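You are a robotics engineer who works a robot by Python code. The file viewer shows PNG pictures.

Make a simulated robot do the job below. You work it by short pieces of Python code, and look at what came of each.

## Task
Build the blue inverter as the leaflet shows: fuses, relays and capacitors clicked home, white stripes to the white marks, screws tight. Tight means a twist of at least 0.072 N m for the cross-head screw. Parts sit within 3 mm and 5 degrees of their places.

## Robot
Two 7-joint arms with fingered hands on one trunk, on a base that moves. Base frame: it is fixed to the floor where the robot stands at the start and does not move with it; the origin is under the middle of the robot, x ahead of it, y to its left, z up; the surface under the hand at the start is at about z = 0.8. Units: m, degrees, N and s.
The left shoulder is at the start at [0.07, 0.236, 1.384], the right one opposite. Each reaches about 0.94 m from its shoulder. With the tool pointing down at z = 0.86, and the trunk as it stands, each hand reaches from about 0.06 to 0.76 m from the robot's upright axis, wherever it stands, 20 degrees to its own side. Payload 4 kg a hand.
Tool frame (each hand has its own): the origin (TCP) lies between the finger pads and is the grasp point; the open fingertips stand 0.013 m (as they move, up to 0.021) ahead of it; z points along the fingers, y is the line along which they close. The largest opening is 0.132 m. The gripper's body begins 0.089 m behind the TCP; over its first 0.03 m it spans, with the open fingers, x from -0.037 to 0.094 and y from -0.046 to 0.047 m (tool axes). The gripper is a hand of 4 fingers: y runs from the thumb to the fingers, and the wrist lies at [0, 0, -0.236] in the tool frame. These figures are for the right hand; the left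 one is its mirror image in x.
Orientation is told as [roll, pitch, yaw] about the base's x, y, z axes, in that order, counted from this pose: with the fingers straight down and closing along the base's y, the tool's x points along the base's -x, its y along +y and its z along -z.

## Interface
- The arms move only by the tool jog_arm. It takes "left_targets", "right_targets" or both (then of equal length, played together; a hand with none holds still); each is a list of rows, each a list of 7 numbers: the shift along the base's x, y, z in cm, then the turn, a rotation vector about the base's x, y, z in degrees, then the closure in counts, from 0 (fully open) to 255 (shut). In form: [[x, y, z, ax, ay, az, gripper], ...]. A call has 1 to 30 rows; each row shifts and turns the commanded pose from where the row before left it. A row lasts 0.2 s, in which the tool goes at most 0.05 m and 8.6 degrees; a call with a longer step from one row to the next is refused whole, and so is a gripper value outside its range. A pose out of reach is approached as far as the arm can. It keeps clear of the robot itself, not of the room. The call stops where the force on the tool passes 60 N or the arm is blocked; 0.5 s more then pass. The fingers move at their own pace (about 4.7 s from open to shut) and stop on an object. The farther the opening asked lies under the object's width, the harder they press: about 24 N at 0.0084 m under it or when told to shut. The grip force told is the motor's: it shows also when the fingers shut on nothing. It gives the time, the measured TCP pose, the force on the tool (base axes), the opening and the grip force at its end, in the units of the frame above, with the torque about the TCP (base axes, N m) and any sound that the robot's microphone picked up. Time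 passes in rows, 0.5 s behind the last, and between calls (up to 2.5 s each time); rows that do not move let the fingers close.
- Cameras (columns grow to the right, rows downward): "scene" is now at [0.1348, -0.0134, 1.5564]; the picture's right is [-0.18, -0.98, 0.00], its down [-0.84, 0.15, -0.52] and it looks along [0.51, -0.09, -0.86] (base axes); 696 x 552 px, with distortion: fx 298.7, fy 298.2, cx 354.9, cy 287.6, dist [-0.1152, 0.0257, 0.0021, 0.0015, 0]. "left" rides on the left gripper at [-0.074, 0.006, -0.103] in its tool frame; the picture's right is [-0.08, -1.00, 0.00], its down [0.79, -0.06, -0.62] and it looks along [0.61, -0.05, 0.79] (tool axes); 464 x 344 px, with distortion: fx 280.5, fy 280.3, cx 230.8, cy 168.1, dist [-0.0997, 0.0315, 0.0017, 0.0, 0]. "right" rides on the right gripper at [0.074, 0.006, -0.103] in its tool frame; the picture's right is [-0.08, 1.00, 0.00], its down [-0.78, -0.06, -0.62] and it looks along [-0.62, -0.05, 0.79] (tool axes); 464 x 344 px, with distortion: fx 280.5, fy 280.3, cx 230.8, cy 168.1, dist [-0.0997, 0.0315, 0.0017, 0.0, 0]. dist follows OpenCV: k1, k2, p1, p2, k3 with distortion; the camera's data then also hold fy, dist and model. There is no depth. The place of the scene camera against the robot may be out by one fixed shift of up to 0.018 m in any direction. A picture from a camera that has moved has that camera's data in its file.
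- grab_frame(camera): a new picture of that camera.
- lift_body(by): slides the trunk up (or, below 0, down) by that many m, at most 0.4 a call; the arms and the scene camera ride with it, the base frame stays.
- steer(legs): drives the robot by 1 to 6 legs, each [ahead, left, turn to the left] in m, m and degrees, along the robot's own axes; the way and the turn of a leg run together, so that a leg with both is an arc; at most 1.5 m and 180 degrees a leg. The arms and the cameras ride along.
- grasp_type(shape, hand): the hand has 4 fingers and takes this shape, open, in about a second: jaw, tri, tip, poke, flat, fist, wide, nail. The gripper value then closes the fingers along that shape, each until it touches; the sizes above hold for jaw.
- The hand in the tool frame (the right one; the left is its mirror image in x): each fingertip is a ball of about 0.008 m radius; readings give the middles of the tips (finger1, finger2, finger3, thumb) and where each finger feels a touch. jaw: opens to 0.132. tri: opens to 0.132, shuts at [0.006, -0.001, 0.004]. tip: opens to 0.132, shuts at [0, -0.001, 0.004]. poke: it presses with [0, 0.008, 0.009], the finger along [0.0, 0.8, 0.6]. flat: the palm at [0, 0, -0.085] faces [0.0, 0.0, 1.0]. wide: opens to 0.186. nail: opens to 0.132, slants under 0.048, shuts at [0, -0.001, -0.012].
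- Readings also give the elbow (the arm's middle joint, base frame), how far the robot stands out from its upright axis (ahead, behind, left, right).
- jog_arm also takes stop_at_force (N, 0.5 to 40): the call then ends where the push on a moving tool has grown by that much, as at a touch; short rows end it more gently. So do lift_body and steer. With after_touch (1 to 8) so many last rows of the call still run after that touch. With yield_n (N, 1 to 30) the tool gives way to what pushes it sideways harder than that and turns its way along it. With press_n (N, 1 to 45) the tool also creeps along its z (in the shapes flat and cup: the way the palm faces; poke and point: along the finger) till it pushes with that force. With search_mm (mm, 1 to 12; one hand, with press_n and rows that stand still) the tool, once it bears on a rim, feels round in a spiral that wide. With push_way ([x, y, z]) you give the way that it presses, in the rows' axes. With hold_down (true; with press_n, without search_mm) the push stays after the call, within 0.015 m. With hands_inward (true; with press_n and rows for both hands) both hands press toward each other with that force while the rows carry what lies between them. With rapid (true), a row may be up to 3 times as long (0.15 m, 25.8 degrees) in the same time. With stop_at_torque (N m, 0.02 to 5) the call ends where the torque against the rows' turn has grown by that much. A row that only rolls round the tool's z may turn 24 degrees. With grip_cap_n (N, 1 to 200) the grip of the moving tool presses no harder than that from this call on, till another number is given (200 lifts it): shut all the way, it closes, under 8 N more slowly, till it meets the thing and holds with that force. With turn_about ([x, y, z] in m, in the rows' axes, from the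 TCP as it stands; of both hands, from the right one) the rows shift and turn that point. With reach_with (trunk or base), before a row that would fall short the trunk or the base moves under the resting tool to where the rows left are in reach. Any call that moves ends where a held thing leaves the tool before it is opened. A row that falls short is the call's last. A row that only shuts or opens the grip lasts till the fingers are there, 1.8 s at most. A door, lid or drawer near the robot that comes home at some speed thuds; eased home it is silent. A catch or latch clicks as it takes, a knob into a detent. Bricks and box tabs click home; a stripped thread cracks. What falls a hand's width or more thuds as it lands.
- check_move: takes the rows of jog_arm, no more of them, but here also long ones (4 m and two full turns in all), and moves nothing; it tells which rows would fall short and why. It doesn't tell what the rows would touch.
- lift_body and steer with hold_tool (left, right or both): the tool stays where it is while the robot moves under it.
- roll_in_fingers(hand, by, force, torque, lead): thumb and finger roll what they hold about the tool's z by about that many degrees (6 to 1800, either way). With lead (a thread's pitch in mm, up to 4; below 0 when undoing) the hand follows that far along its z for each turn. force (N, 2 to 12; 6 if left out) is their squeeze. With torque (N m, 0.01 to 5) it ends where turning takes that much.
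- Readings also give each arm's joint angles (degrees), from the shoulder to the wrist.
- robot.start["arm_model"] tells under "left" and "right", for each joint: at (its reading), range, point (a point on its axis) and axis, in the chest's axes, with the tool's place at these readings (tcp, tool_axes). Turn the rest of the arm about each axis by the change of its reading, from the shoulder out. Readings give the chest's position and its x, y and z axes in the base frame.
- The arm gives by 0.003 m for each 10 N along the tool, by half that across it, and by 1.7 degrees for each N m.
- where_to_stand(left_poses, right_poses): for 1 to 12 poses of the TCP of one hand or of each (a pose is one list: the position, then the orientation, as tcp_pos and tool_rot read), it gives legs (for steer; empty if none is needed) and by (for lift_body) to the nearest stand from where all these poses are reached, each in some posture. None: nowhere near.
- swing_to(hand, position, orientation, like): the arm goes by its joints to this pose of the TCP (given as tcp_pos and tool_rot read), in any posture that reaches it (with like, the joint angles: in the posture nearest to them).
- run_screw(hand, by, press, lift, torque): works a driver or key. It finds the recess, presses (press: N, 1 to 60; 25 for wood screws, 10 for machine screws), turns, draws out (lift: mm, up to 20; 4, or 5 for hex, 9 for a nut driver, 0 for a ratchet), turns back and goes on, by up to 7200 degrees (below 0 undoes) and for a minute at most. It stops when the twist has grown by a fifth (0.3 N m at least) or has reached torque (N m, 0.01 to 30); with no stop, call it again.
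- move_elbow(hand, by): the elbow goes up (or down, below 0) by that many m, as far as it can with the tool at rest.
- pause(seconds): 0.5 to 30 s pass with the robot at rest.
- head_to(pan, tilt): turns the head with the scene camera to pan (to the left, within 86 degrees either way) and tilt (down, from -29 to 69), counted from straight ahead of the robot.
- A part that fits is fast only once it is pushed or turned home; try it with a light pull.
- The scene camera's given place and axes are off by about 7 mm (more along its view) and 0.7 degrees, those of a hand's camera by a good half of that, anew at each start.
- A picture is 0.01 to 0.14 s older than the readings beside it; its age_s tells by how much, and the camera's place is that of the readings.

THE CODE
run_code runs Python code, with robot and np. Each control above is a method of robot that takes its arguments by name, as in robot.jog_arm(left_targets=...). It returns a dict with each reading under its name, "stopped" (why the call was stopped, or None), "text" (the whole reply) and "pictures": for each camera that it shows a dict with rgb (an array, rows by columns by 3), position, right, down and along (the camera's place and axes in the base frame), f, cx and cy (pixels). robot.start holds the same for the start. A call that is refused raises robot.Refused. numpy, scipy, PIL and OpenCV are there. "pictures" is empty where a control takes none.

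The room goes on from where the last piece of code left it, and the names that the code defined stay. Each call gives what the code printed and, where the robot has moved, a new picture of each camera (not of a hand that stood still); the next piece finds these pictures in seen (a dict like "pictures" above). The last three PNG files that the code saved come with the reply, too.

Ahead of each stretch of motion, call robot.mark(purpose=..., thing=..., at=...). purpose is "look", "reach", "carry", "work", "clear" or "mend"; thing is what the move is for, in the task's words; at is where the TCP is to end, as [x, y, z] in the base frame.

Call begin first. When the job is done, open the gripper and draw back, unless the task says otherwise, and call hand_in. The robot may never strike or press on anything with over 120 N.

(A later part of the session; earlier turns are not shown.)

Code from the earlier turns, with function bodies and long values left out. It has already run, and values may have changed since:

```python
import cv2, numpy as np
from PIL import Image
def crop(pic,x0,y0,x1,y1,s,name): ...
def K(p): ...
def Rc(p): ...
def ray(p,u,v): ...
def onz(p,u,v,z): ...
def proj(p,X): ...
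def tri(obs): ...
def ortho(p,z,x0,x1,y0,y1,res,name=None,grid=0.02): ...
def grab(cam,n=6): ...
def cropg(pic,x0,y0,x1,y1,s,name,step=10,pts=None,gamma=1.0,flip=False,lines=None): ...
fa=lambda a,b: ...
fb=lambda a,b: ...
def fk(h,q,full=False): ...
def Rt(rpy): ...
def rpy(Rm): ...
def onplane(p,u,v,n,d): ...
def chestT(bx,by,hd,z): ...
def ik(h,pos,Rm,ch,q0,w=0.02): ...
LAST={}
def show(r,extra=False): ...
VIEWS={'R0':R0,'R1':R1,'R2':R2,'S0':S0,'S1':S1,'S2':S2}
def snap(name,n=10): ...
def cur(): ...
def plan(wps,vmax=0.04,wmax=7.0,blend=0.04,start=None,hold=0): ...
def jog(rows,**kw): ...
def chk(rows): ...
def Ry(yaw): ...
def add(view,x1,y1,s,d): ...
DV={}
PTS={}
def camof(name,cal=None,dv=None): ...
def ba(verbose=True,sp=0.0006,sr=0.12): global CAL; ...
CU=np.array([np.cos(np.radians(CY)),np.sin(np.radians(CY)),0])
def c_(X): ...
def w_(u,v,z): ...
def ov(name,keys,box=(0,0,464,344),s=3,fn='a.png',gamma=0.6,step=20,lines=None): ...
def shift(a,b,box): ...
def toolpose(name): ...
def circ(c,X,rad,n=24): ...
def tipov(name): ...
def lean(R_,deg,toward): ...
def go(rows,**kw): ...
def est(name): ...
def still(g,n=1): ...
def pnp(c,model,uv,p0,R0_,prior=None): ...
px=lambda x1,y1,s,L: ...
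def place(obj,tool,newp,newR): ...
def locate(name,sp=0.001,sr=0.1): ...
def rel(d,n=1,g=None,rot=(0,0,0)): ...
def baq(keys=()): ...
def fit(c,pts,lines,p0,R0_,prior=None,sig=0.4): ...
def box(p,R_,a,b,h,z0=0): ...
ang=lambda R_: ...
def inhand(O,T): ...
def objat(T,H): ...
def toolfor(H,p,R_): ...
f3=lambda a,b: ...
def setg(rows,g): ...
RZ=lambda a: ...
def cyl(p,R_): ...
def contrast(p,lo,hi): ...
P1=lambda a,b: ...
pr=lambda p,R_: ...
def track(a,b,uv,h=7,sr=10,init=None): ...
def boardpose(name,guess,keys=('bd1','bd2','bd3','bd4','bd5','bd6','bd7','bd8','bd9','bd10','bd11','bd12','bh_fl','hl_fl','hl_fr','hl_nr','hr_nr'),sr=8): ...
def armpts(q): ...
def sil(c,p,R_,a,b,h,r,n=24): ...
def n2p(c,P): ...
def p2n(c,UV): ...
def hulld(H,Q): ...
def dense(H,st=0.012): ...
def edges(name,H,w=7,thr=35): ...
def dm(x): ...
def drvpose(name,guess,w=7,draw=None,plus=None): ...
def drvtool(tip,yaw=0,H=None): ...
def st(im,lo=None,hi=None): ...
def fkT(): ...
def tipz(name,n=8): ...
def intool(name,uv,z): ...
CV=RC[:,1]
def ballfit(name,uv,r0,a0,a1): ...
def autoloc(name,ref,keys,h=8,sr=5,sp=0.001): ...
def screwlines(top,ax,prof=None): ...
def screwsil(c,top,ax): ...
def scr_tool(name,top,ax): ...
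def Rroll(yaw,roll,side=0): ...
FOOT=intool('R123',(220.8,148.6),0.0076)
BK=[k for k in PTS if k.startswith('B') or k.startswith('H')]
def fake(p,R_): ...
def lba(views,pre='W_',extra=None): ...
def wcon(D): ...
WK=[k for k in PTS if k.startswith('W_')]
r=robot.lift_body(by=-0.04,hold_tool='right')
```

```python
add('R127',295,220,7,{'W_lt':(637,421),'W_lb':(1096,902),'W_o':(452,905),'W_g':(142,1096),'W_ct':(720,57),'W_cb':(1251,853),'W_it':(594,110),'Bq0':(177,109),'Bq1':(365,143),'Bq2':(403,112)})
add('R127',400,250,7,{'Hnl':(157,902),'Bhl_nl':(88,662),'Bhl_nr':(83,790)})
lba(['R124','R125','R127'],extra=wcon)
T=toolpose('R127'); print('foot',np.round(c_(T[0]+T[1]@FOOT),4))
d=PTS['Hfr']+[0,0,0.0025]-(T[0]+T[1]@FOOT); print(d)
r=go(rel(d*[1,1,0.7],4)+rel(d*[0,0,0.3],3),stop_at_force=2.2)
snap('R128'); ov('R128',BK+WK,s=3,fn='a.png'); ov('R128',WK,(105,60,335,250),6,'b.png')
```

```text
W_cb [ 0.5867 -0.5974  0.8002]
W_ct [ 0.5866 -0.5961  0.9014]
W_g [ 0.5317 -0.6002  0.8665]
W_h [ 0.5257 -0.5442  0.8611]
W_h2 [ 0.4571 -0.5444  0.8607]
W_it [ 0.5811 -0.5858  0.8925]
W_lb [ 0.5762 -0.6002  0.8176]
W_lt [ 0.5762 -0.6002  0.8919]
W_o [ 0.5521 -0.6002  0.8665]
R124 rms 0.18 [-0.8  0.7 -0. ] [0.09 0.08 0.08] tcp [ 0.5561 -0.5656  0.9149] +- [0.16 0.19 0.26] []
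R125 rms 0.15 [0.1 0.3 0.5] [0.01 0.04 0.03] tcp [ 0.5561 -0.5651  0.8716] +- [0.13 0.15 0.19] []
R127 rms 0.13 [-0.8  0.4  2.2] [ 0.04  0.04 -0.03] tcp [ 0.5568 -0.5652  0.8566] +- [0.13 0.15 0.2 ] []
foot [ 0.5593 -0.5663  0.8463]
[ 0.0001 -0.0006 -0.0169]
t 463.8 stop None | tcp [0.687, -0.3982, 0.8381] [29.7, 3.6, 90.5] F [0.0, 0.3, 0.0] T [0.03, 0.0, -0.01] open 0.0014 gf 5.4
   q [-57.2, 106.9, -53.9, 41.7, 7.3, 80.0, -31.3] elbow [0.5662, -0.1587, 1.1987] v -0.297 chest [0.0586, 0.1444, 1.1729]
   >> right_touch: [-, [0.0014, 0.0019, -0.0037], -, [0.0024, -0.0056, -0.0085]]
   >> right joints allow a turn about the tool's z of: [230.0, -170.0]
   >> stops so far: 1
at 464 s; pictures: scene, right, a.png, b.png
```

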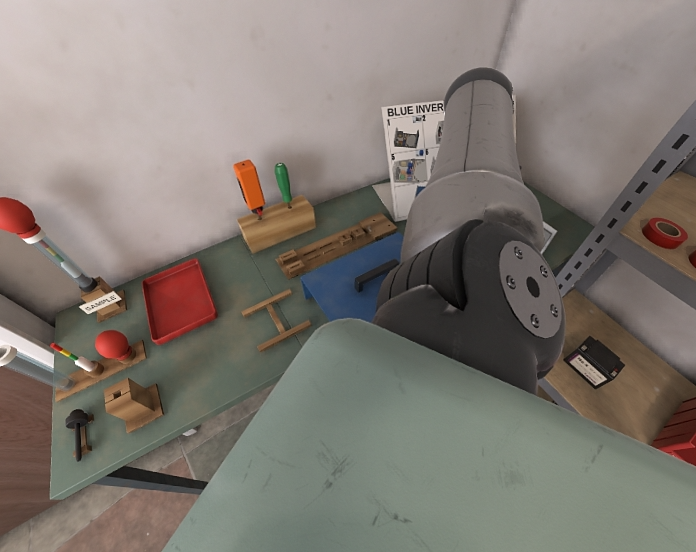

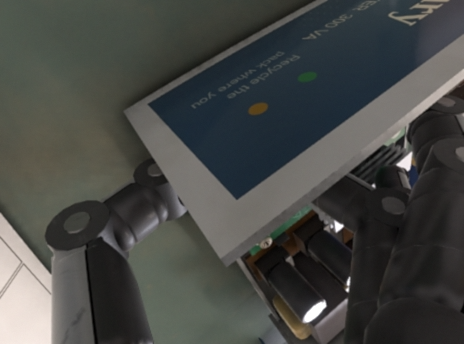

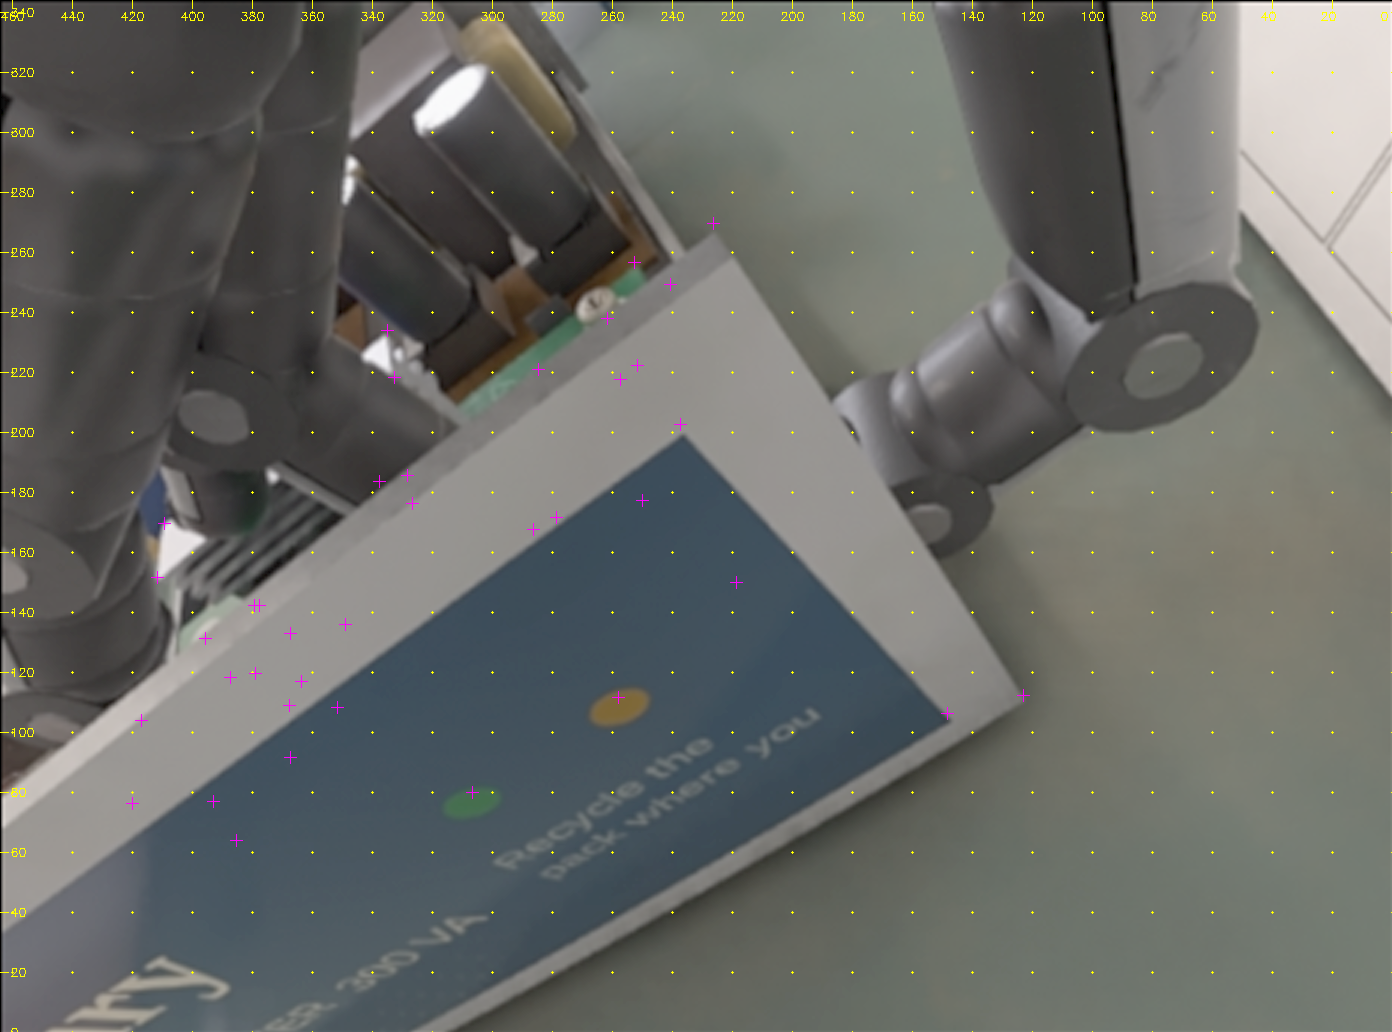

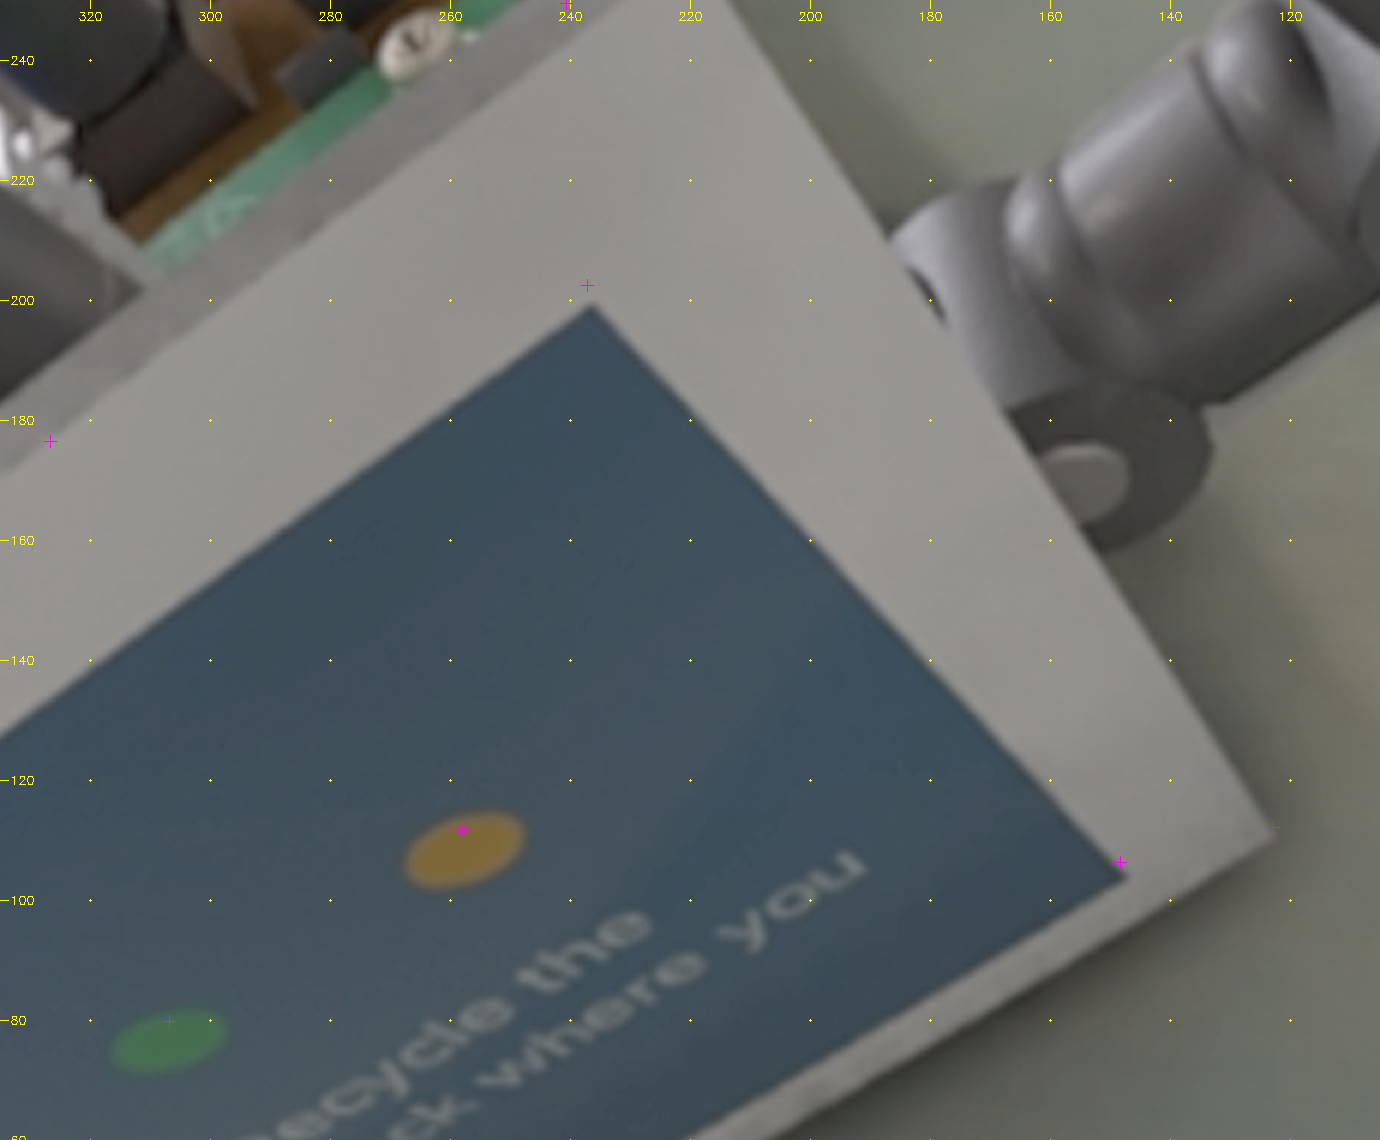

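```python
add('R128',335,250,6,{'W_lt':(592,301),'W_lb':(1129,878),'W_o':(464,850),'W_g':(170,1042),'W_cb':(1278,838),'W_s':(414,43)})
add('R128',464,344,3,{'W_ct':(716,232)})
add('R127',400,250,7,{'W_s':(1037,168)}); add('R125',400,240,7,{'W_s':(1118,177)})
lba(['R124','R125','R127','R128'],extra=wcon)
T=toolpose('R128'); print('foot',np.round(c_(T[0]+T[1]@FOOT),4), np.round(T[1].T@(PTS['Hfr']-T[0]),4))
```

```text
W_cb [ 0.5867 -0.5974  0.8003]
W_ct [ 0.5866 -0.5959  0.9013]
W_g [ 0.5317 -0.6002  0.8665]
W_h [ 0.5257 -0.5442  0.8611]
W_h2 [ 0.4571 -0.5444  0.8607]
W_it [ 0.5811 -0.5857  0.8925]
W_lb [ 0.5763 -0.6     0.817 ]
W_lt [ 0.5763 -0.6001  0.892 ]
W_o [ 0.5521 -0.6001  0.8665]
W_s [ 0.5595 -0.4836  0.8314]
R124 rms 0.18 [-0.8  0.7  0.1] [0.08 0.07 0.1 ] tcp [ 0.5561 -0.5655  0.915 ] +- [0.15 0.18 0.26] []
R125 rms 0.15 [0.2 0.4 0.6] [0.   0.04 0.04] tcp [ 0.5562 -0.5651  0.8716] +- [0.13 0.14 0.18] []
R127 rms 0.14 [-0.7  0.4  2.2] [ 0.02  0.04 -0.02] tcp [ 0.5568 -0.5652  0.8566] +- [0.13 0.15 0.18] []
R128 rms 0.14 [-0.2  1.  -0.1] [ 0.05  0.02 -0.12] tcp [ 0.5561 -0.5659  0.8388] +- [0.15 0.17 0.3 ] []
foot [ 0.5585 -0.567   0.8285] [-0.0005 -0.0087  0.0087]
at 464 s; pictures: none, as the robot has not moved
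```

```python
r=jog(rel(0.0008*CU+[0,0,-0.0005],2)+rel([0,0,-0.0068],7),stop_at_force=2.2)
snap('R129'); autoloc('R129','R128',['W_lt','W_lb','W_o','W_g','W_cb','W_ct'],h=12,sr=8)
T=toolpose('R129'); print('foot',np.round(c_(T[0]+T[1]@FOOT),4), np.round(T[1].T@(PTS['Hfr']-T[0]),4))
ov('R129',WK,s=3,fn='a.png')
```

```text
t 465.9 stop None | tcp [0.6867, -0.3965, 0.8318] [29.7, 3.6, 90.5] F [-0.1, 0.2, 0.6] T [0.01, -0.04, 0.01] open 0.0014 gf 5.7
   q [-59.9, 106.4, -51.3, 41.0, 7.4, 79.9, -30.8] elbow [0.5658, -0.1627, 1.1952] v -0.301 chest [0.0586, 0.1445, 1.1729]
   >> right_touch: [-, [0.002, 0.0023, -0.0042], -, [0.0015, -0.0043, -0.0077]]
   >> right joints allow a turn about the tool's z of: [230.0, -160.0]
   >> stops so far: 1
skip W_ct 0.83
R129 located [-0.2  0.1 -0.5] [-0.01  0.01 -0.01] rms 0.22 vs tcp reading [0.9 1.1 0. ]
foot [ 0.5593 -0.5659  0.8216] [ 0.0011 -0.0049  0.003 ]
at 466 s; pictures: scene, right, a.png
```

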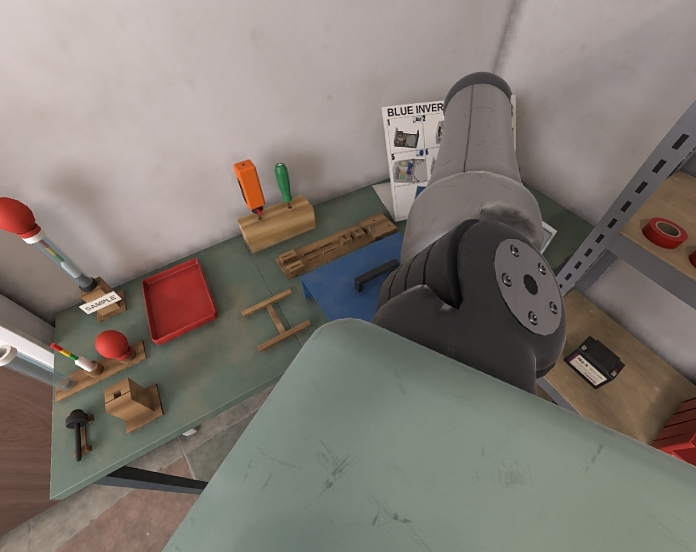

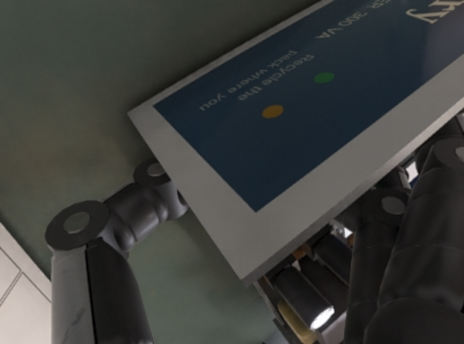

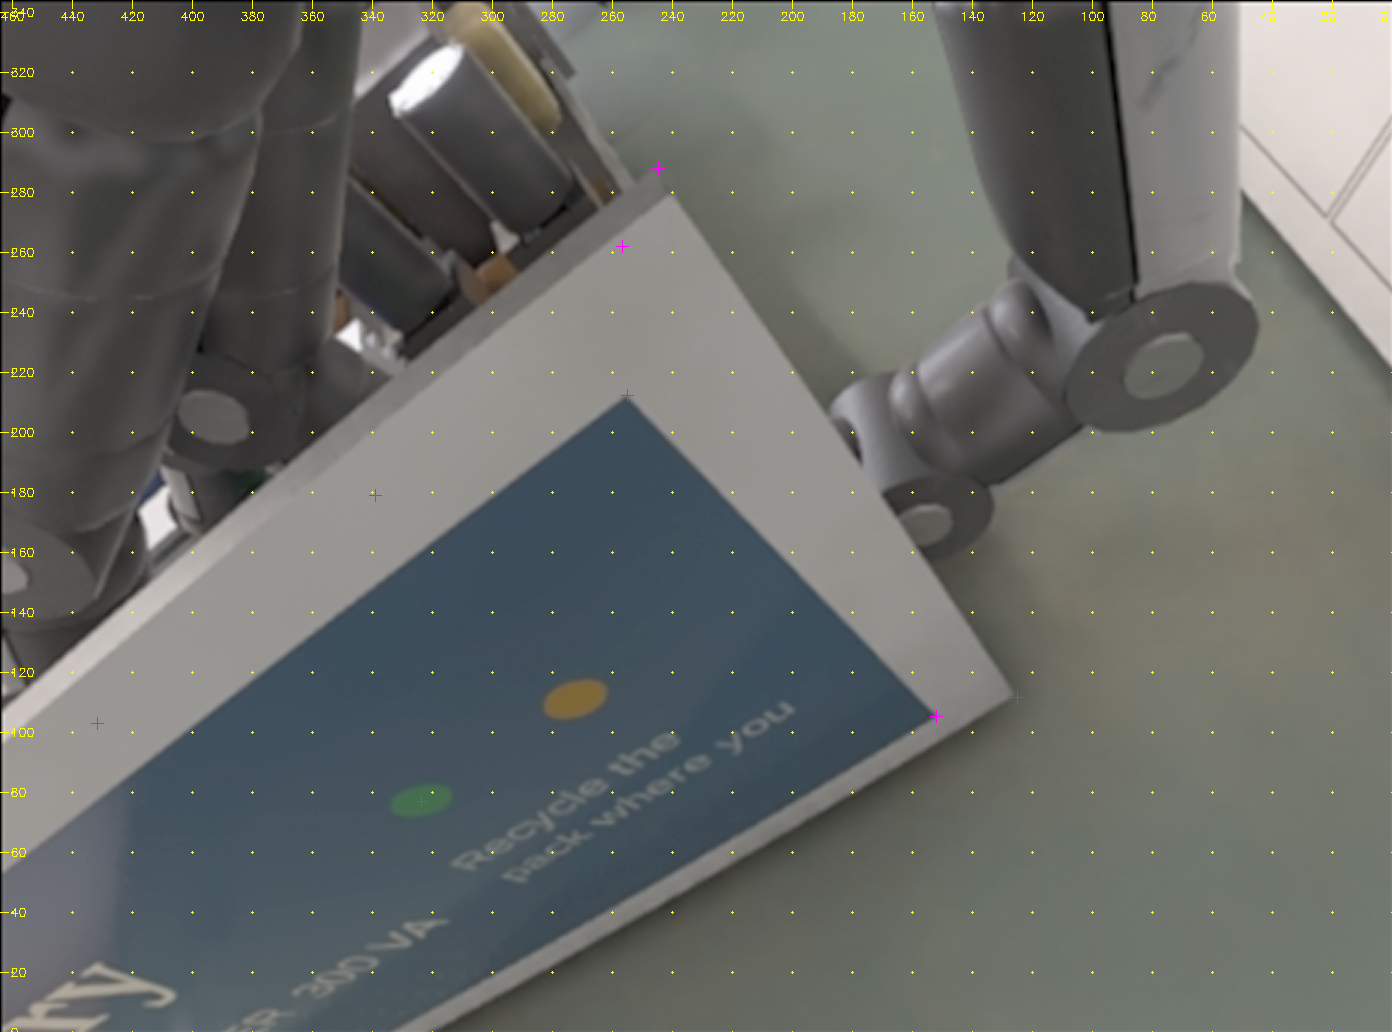

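```python
robot.mark(purpose='clear',thing='second screw in the far right hole',at=[float(x) for x in w_(0.56,-0.56,0.92)])
r=jog(rel([0,0,0.0007],1)+still(231,1))
if not r['stopped']:
    r=jog(rel(0.0015*CU+[0,0,0.006],4)+rel(0.001*CU+0.0005*CV+[0,0,0.016],4),stop_at_force=3)
for n in list(VIEWS)[-45:-12]: print(n,n in DV,np.round(c_(VIEWS[n]['tcp']),3),VIEWS[n]['rot'],VIEWS[n]['tips'][0])
```

```text
t 467.7 stop None | tcp [0.6869, -0.3964, 0.832] [29.7, 3.6, 90.5] F [0.2, 0.9, 0.5] T [-0.01, 0.03, 0.03] open 0.0108 gf 0.0
   q [-59.8, 106.4, -51.3, 41.0, 7.4, 79.9, -30.8] elbow [0.5658, -0.1627, 1.1952] v -0.301 chest [0.0585, 0.1445, 1.1729]
   >> right joints allow a turn about the tool's z of: [230.0, -170.0]
   >> stops so far: 1
t 469.6 stop None | tcp [0.6906, -0.3947, 0.8532] [29.7, 3.6, 90.5] F [-0.1, 0.4, 0.4] T [-0.01, 0.01, 0.02] open 0.0108 gf 0.0
   q [-53.5, 108.3, -57.3, 42.6, 6.9, 80.8, -31.7] elbow [0.5691, -0.1561, 1.207] v -0.295 chest [0.0584, 0.1446, 1.1729]
   >> right joints allow a turn about the tool's z of: [240.0, -180.0]
   >> stops so far: 1
R85 False [ 0.854 -0.024  0.96 ] [ 0.3  0.3 15.4] [0.0225 0.0226 0.0042]
R86 False [ 0.716 -0.162  0.956] [ 0.5  0.1 29.7] [ 0.0227  0.0959 -0.0073]
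R87 True [ 0.704 -0.284  0.848] [-0.1  0.  45.3] [ 0.0235  0.1009 -0.0104]
R88 True [ 0.702 -0.283  0.809] [-0.2  0.  45.3] [ 0.0235  0.1009 -0.0104]
R89 False [ 0.702 -0.284  0.809] [-0.1  0.  45.3] [ 0.0235  0.098  -0.008 ]
R90 False [ 0.702 -0.284  0.809] [-0.1  0.  45.3] [ 0.0237  0.0918 -0.0027]
R91 False [ 0.703 -0.283  0.835] [-0.1 -0.1 45.3] [ 0.0238  0.0979 -0.0075]
R92 True [ 0.703 -0.284  0.835] [-0.1  0.  45.3] [ 0.023   0.1035 -0.0113]
R93 True [ 0.706 -0.33   0.847] [-0.1  0.  15.5] [ 0.0232  0.1007 -0.0105]
R94 True [ 0.706 -0.331  0.825] [ 2.9  0.2 15.4] [ 0.0225  0.102  -0.0123]
R95 False [ 0.703 -0.329  0.825] [ 2.8  0.2 15.4] [ 0.0236  0.0893 -0.0017]
R96 False [ 0.704 -0.329  0.829] [ 2.9  0.2 15.5] [ 0.0222  0.0862 -0.0014]
R97 True [ 0.703 -0.328  0.826] [ 2.9  0.2 15.4] [ 0.0229  0.1018 -0.0118]
R98 False [ 0.706 -0.329  0.827] [ 2.8  0.2 15.4] [ 0.0222  0.0969 -0.0075]
R99 False [ 0.705 -0.33   0.826] [ 2.2  0.1 15.5] [ 0.0231  0.0944 -0.0068]
R100 False [ 0.707 -0.329  0.83 ] [ 2.6  0.3 15.5] [ 0.0231  0.0944 -0.0068]
R101 False [ 0.706 -0.329  0.83 ] [ 2.7  0.3 15.5] [ 0.0231  0.0944 -0.0068]
R102 True [ 0.705 -0.329  0.809] [ 2.   0.  15.6] [ 0.0229  0.1014 -0.011 ]
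R103 False [ 0.706 -0.326  0.809] [ 2.6 -0.1 15.7] [0.0231 0.0844 0.0024]
R104 True [ 0.707 -0.328  0.814] [ 2.3  0.  15.6] [ 0.0229  0.084  -0.0002]
R105 False [ 0.706 -0.328  0.816] [ 2.7  0.  15.6] [0.0232 0.0789 0.0032]
R106 False [ 0.706 -0.328  0.816] [ 2.7  0.  15.6] [0.0232 0.0789 0.0032]
R107 True [ 0.705 -0.33   0.825] [ 2.1  0.  15.6] [0.0228 0.0797 0.0039]
R108 True [ 0.705 -0.323  0.824] [18.9  0.1 15.6] [0.0228 0.0778 0.0049]
R109 True [ 0.706 -0.329  0.822] [18.9  0.  15.6] [0.0228 0.0778 0.0049]
R110 False [ 0.706 -0.324  0.821] [18.9  0.  15.6] [0.0228 0.0778 0.0049]
R111 True [ 0.706 -0.325  0.819] [18.9  0.  15.5] [0.0228 0.0778 0.0049]
R112 False [ 0.555 -0.486  0.971] [ 27.   -0.1 105.5] [0.0228 0.0778 0.0049]
R113 True [ 0.556 -0.487  0.866] [ 26.9  -0.1 105.5] [0.0228 0.0778 0.0049]
R114 True [ 0.555 -0.485  0.842] [ 26.9  -0.1 105.4] [0.0228 0.0778 0.0049]
R115 True [ 0.556 -0.487  0.836] [ 30.2   0.2 113. ] [0.0228 0.0778 0.0049]
R116 True [ 0.554 -0.485  0.83 ] [ 30.1   0.2 112.9] [0.0228 0.0778 0.0049]
R117 True [ 0.555 -0.486  0.831] [ 30.1   0.2 113. ] [ 0.0232  0.1011 -0.011 ]
at 470 s; pictures: scene, right
```

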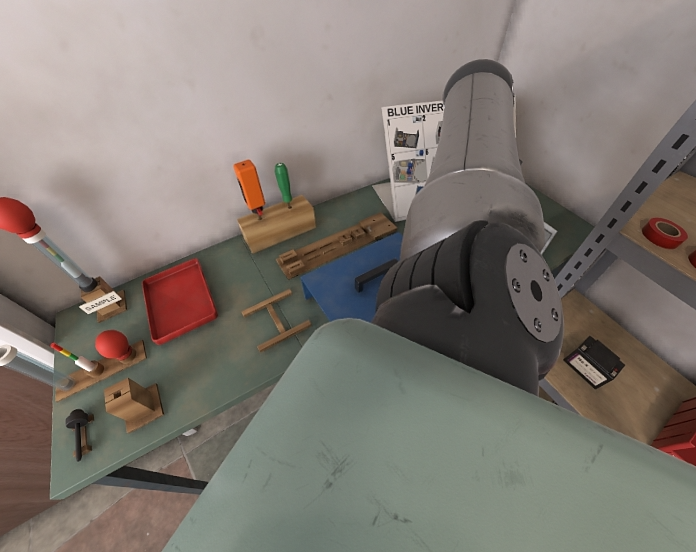

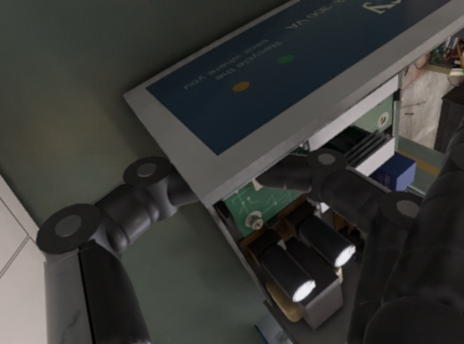

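```python
robot.mark(purpose='reach',thing='third screw lying on the block',at=[float(x) for x in w_(0.7235,-0.2733,0.81)])
pv=w_(0.57,-0.535,0.955); Rv=Rroll(84,24,-2); c=fake(pv,Rv); print(c_(c['position']),proj(c,PTS['Hfr']))
p0,R0_=cur()
r=go(plan([(p0+[0,0,0.05]+0.002*CV,None,None),(pv,Rv,None)],vmax=0.025,wmax=5,blend=0.02))
snap('R130'); ov('R130',['Hfr','Hfl'],s=3,fn='a.png')
def orthoc(name,z,u0,u1,v0,v1,res,grid=0.01,gamma=.65):
    c=camof(name); us=np.arange(u1,u0,-res); vs=np.arange(v1,v0,-res); Vv,Uu=np.meshgrid(vs,us)
    X=Uu.ravel()[:,None]*CU+Vv.ravel()[:,None]*CV+[0,0,z]; uv=proj(c,X).reshape(len(us),len(vs),2).astype(np.float32)
    im=cv2.remap(c['rgb'],uv[...,0],uv[...,1],cv2.INTER_CUBIC); im=(255*(im/255.)**gamma).astype(np.uint8)
    for gu in np.arange(np.ceil(u0/grid)*grid,u1,grid):
        r_=int(round((u1-gu)/res)); cv2.putText(im,'%.2f'%gu,(2,r_+4),0,0.4,(255,255,0),1)
        for gv in np.arange(np.ceil(v0/grid)*grid,v1,grid): cv2.circle(im,(int(round((v1-gv)/res)),r_),1,(255,255,0),-1)
    for gv in np.arange(np.ceil(v0/grid)*grid,v1,grid): cv2.putText(im,'%.2f'%gv,(int(round((v1-gv)/res))-18,12),0,0.4,(255,255,0),1)
    return im
Image.fromarray(np.vstack([orthoc('R86',0.816,0.66,0.79,-0.36,-0.12,0.0002),orthoc('R92',0.816,0.66,0.79,-0.36,-0.12,0.0002)])).save('b.png')
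ov('R92',[],s=3,fn='c.png')
```

```text
[ 0.5803 -0.6161  1.0529] [[158.8651  37.8735]]
t 471.4 stop None | tcp [0.6912, -0.3642, 0.9555] [24.2, 2.1, 84.1] F [1.2, 0.8, 0.1] T [0.02, 0.02, 0.02] open 0.0108 gf 0.1
   q [-26.8, 122.1, -76.8, 58.2, 2.7, 80.6, -31.7] elbow [0.5482, -0.1386, 1.3103] v -0.273 chest [0.0583, 0.1447, 1.1729]
   >> right joints allow a turn about the tool's z of: [280.0, -210.0]
   >> stops so far: 1
at 471 s; pictures: scene, right, a.png, b.png, c.png
```

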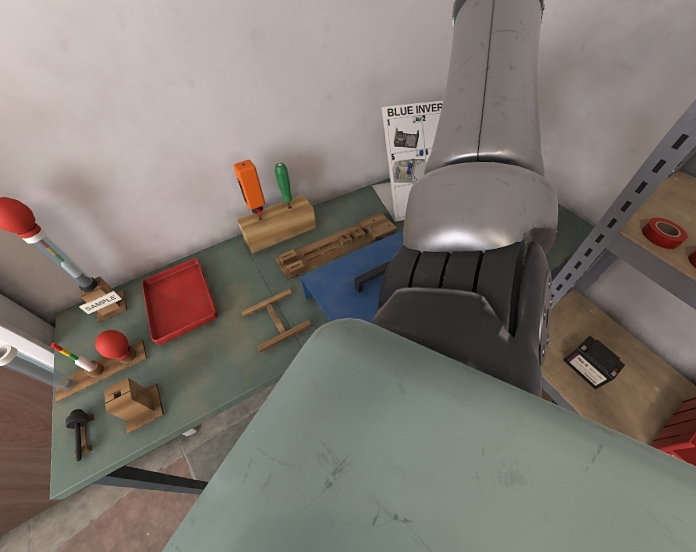

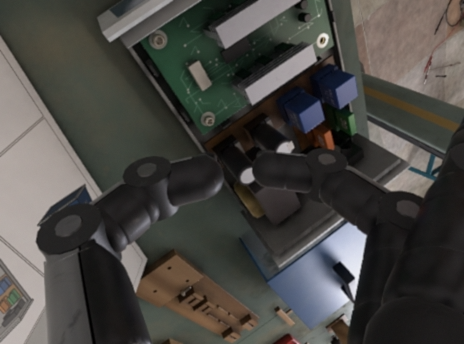

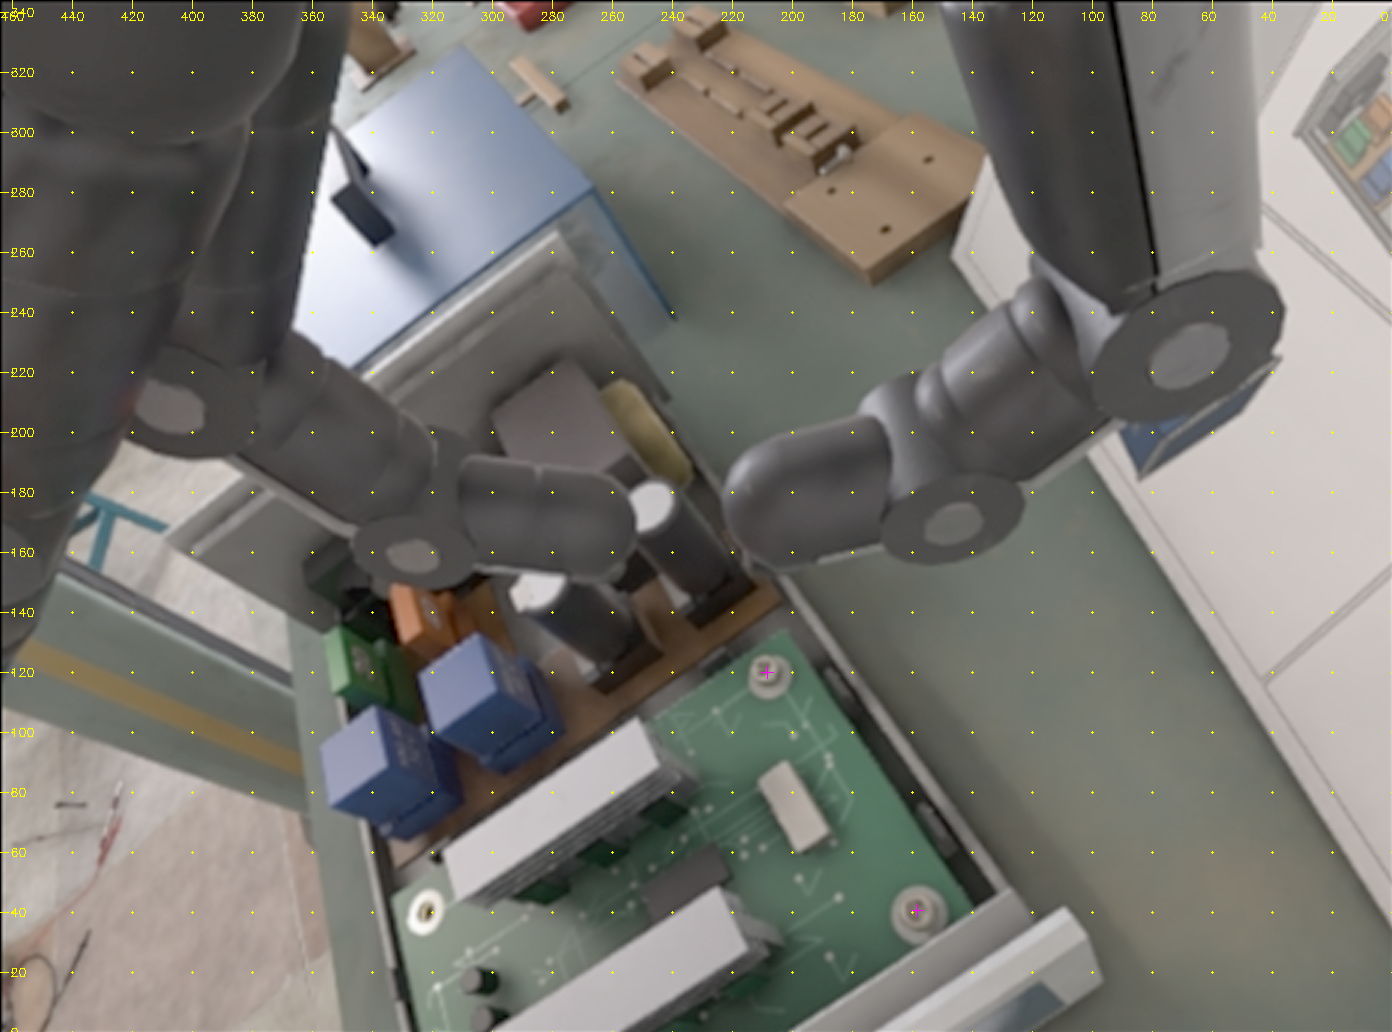

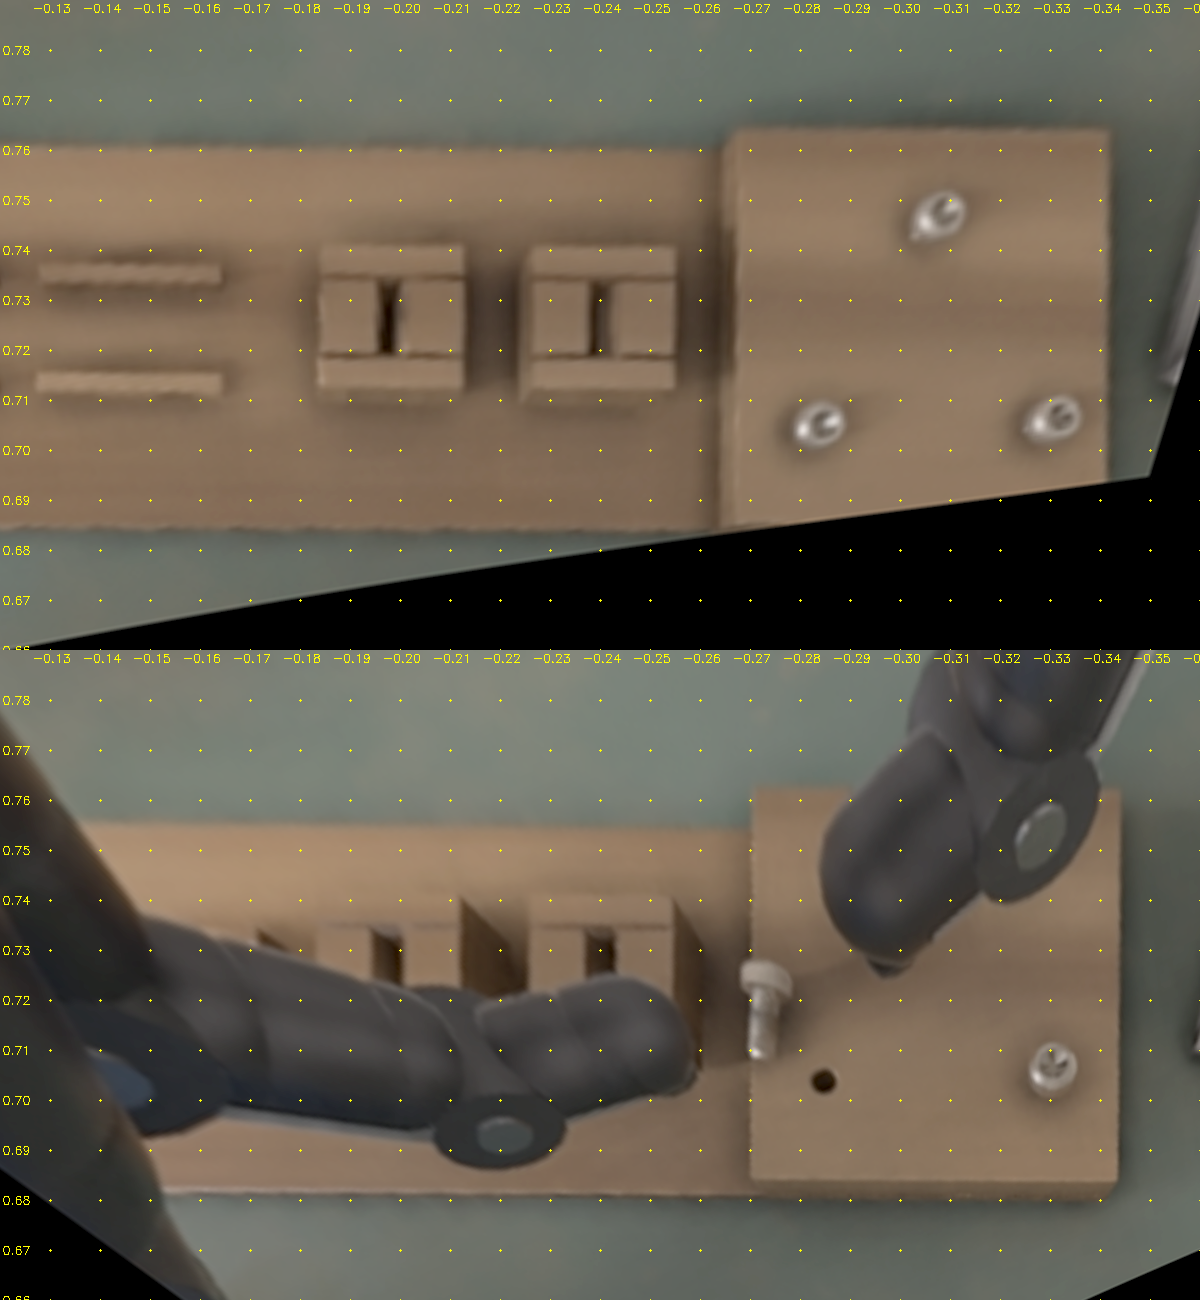

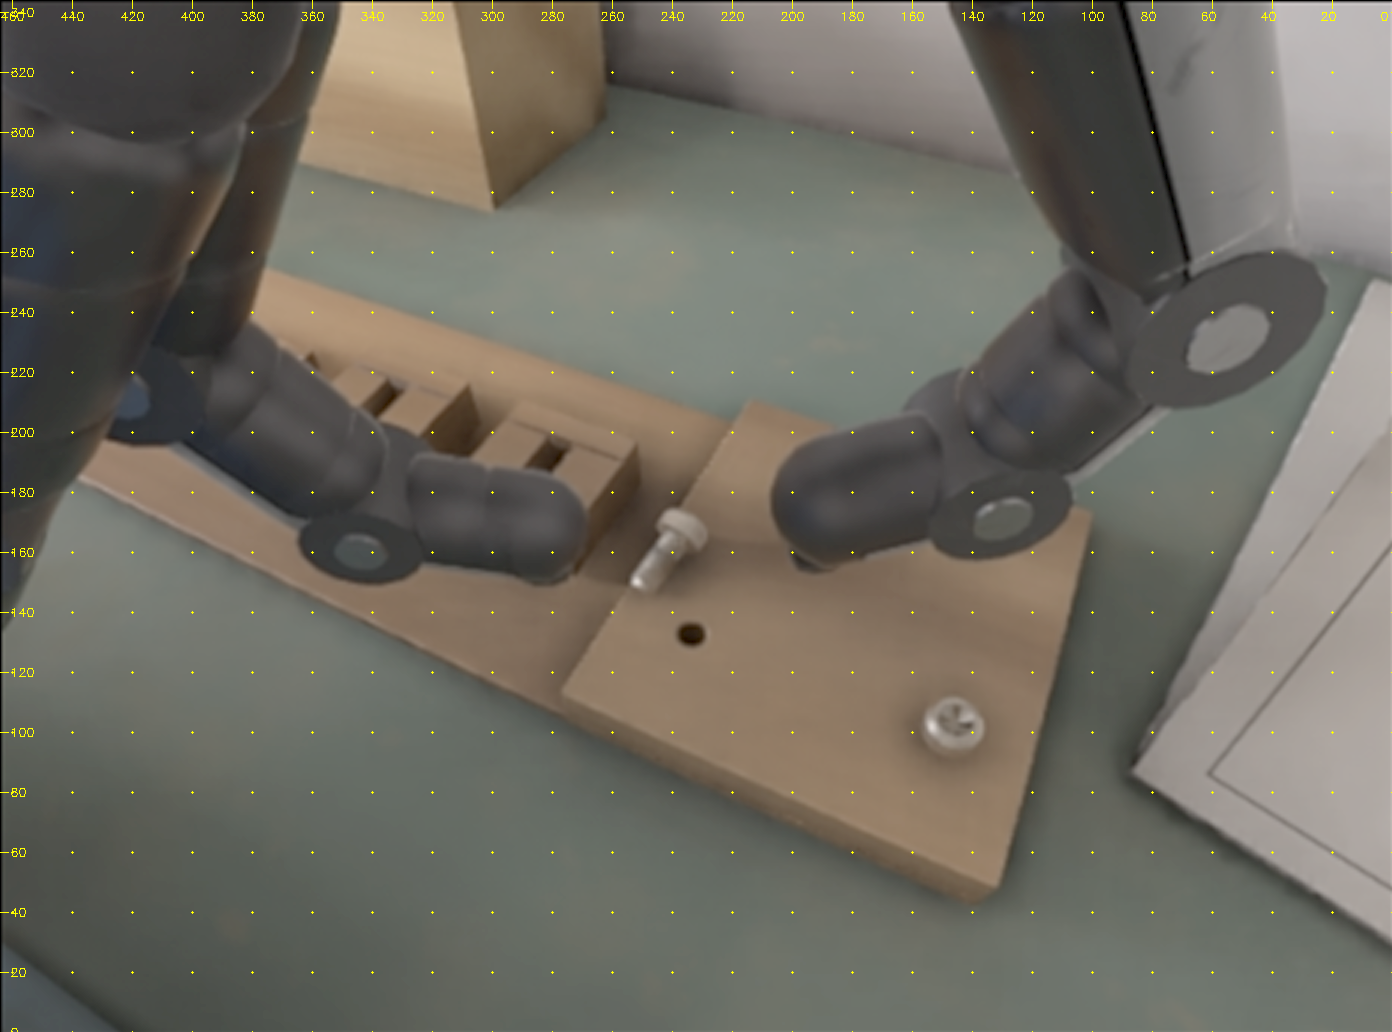

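```python
ims=[cropg(VIEWS[n],180,135,300,200,8,None,10,gamma=.5,flip=True) for n in ['R92','R119','R120','R121','R103','R122']]
Image.fromarray(np.vstack([np.hstack(ims[i:i+2]) for i in (0,2,4)])).save('a.png')
for n in ['R92','R119','R120','R121','R103','R122']: print(n,VIEWS[n]['tips'][[1,3]].tolist(), np.round(c_(toolpose(n)[0]),4))
```

```text
R92 [[-0.0003, 0.0209, -0.0111], [0.0004, -0.0221, -0.0133]] [ 0.7028 -0.2839  0.8378]
R119 [[0.0003, 0.0175, -0.0114], [0.0002, -0.0181, -0.0119]] [ 0.7425 -0.3059  0.8245]
R120 [[0.0003, 0.0175, -0.0114], [0.0002, -0.0184, -0.0141]] [ 0.7434 -0.3061  0.8118]
R121 [[-0.0008, 0.0089, -0.0125], [0.0004, -0.0112, -0.0127]] [ 0.7422 -0.3057  0.8115]
R103 [[0.0004, 0.0077, -0.0122], [0.0, -0.0124, -0.0138]] [ 0.707  -0.3257  0.8093]
R122 [[-0.0005, 0.0075, -0.0115], [0.0004, -0.0112, -0.0127]] [ 0.7436 -0.307   0.8161]
at 471 s; pictures: a.png
```

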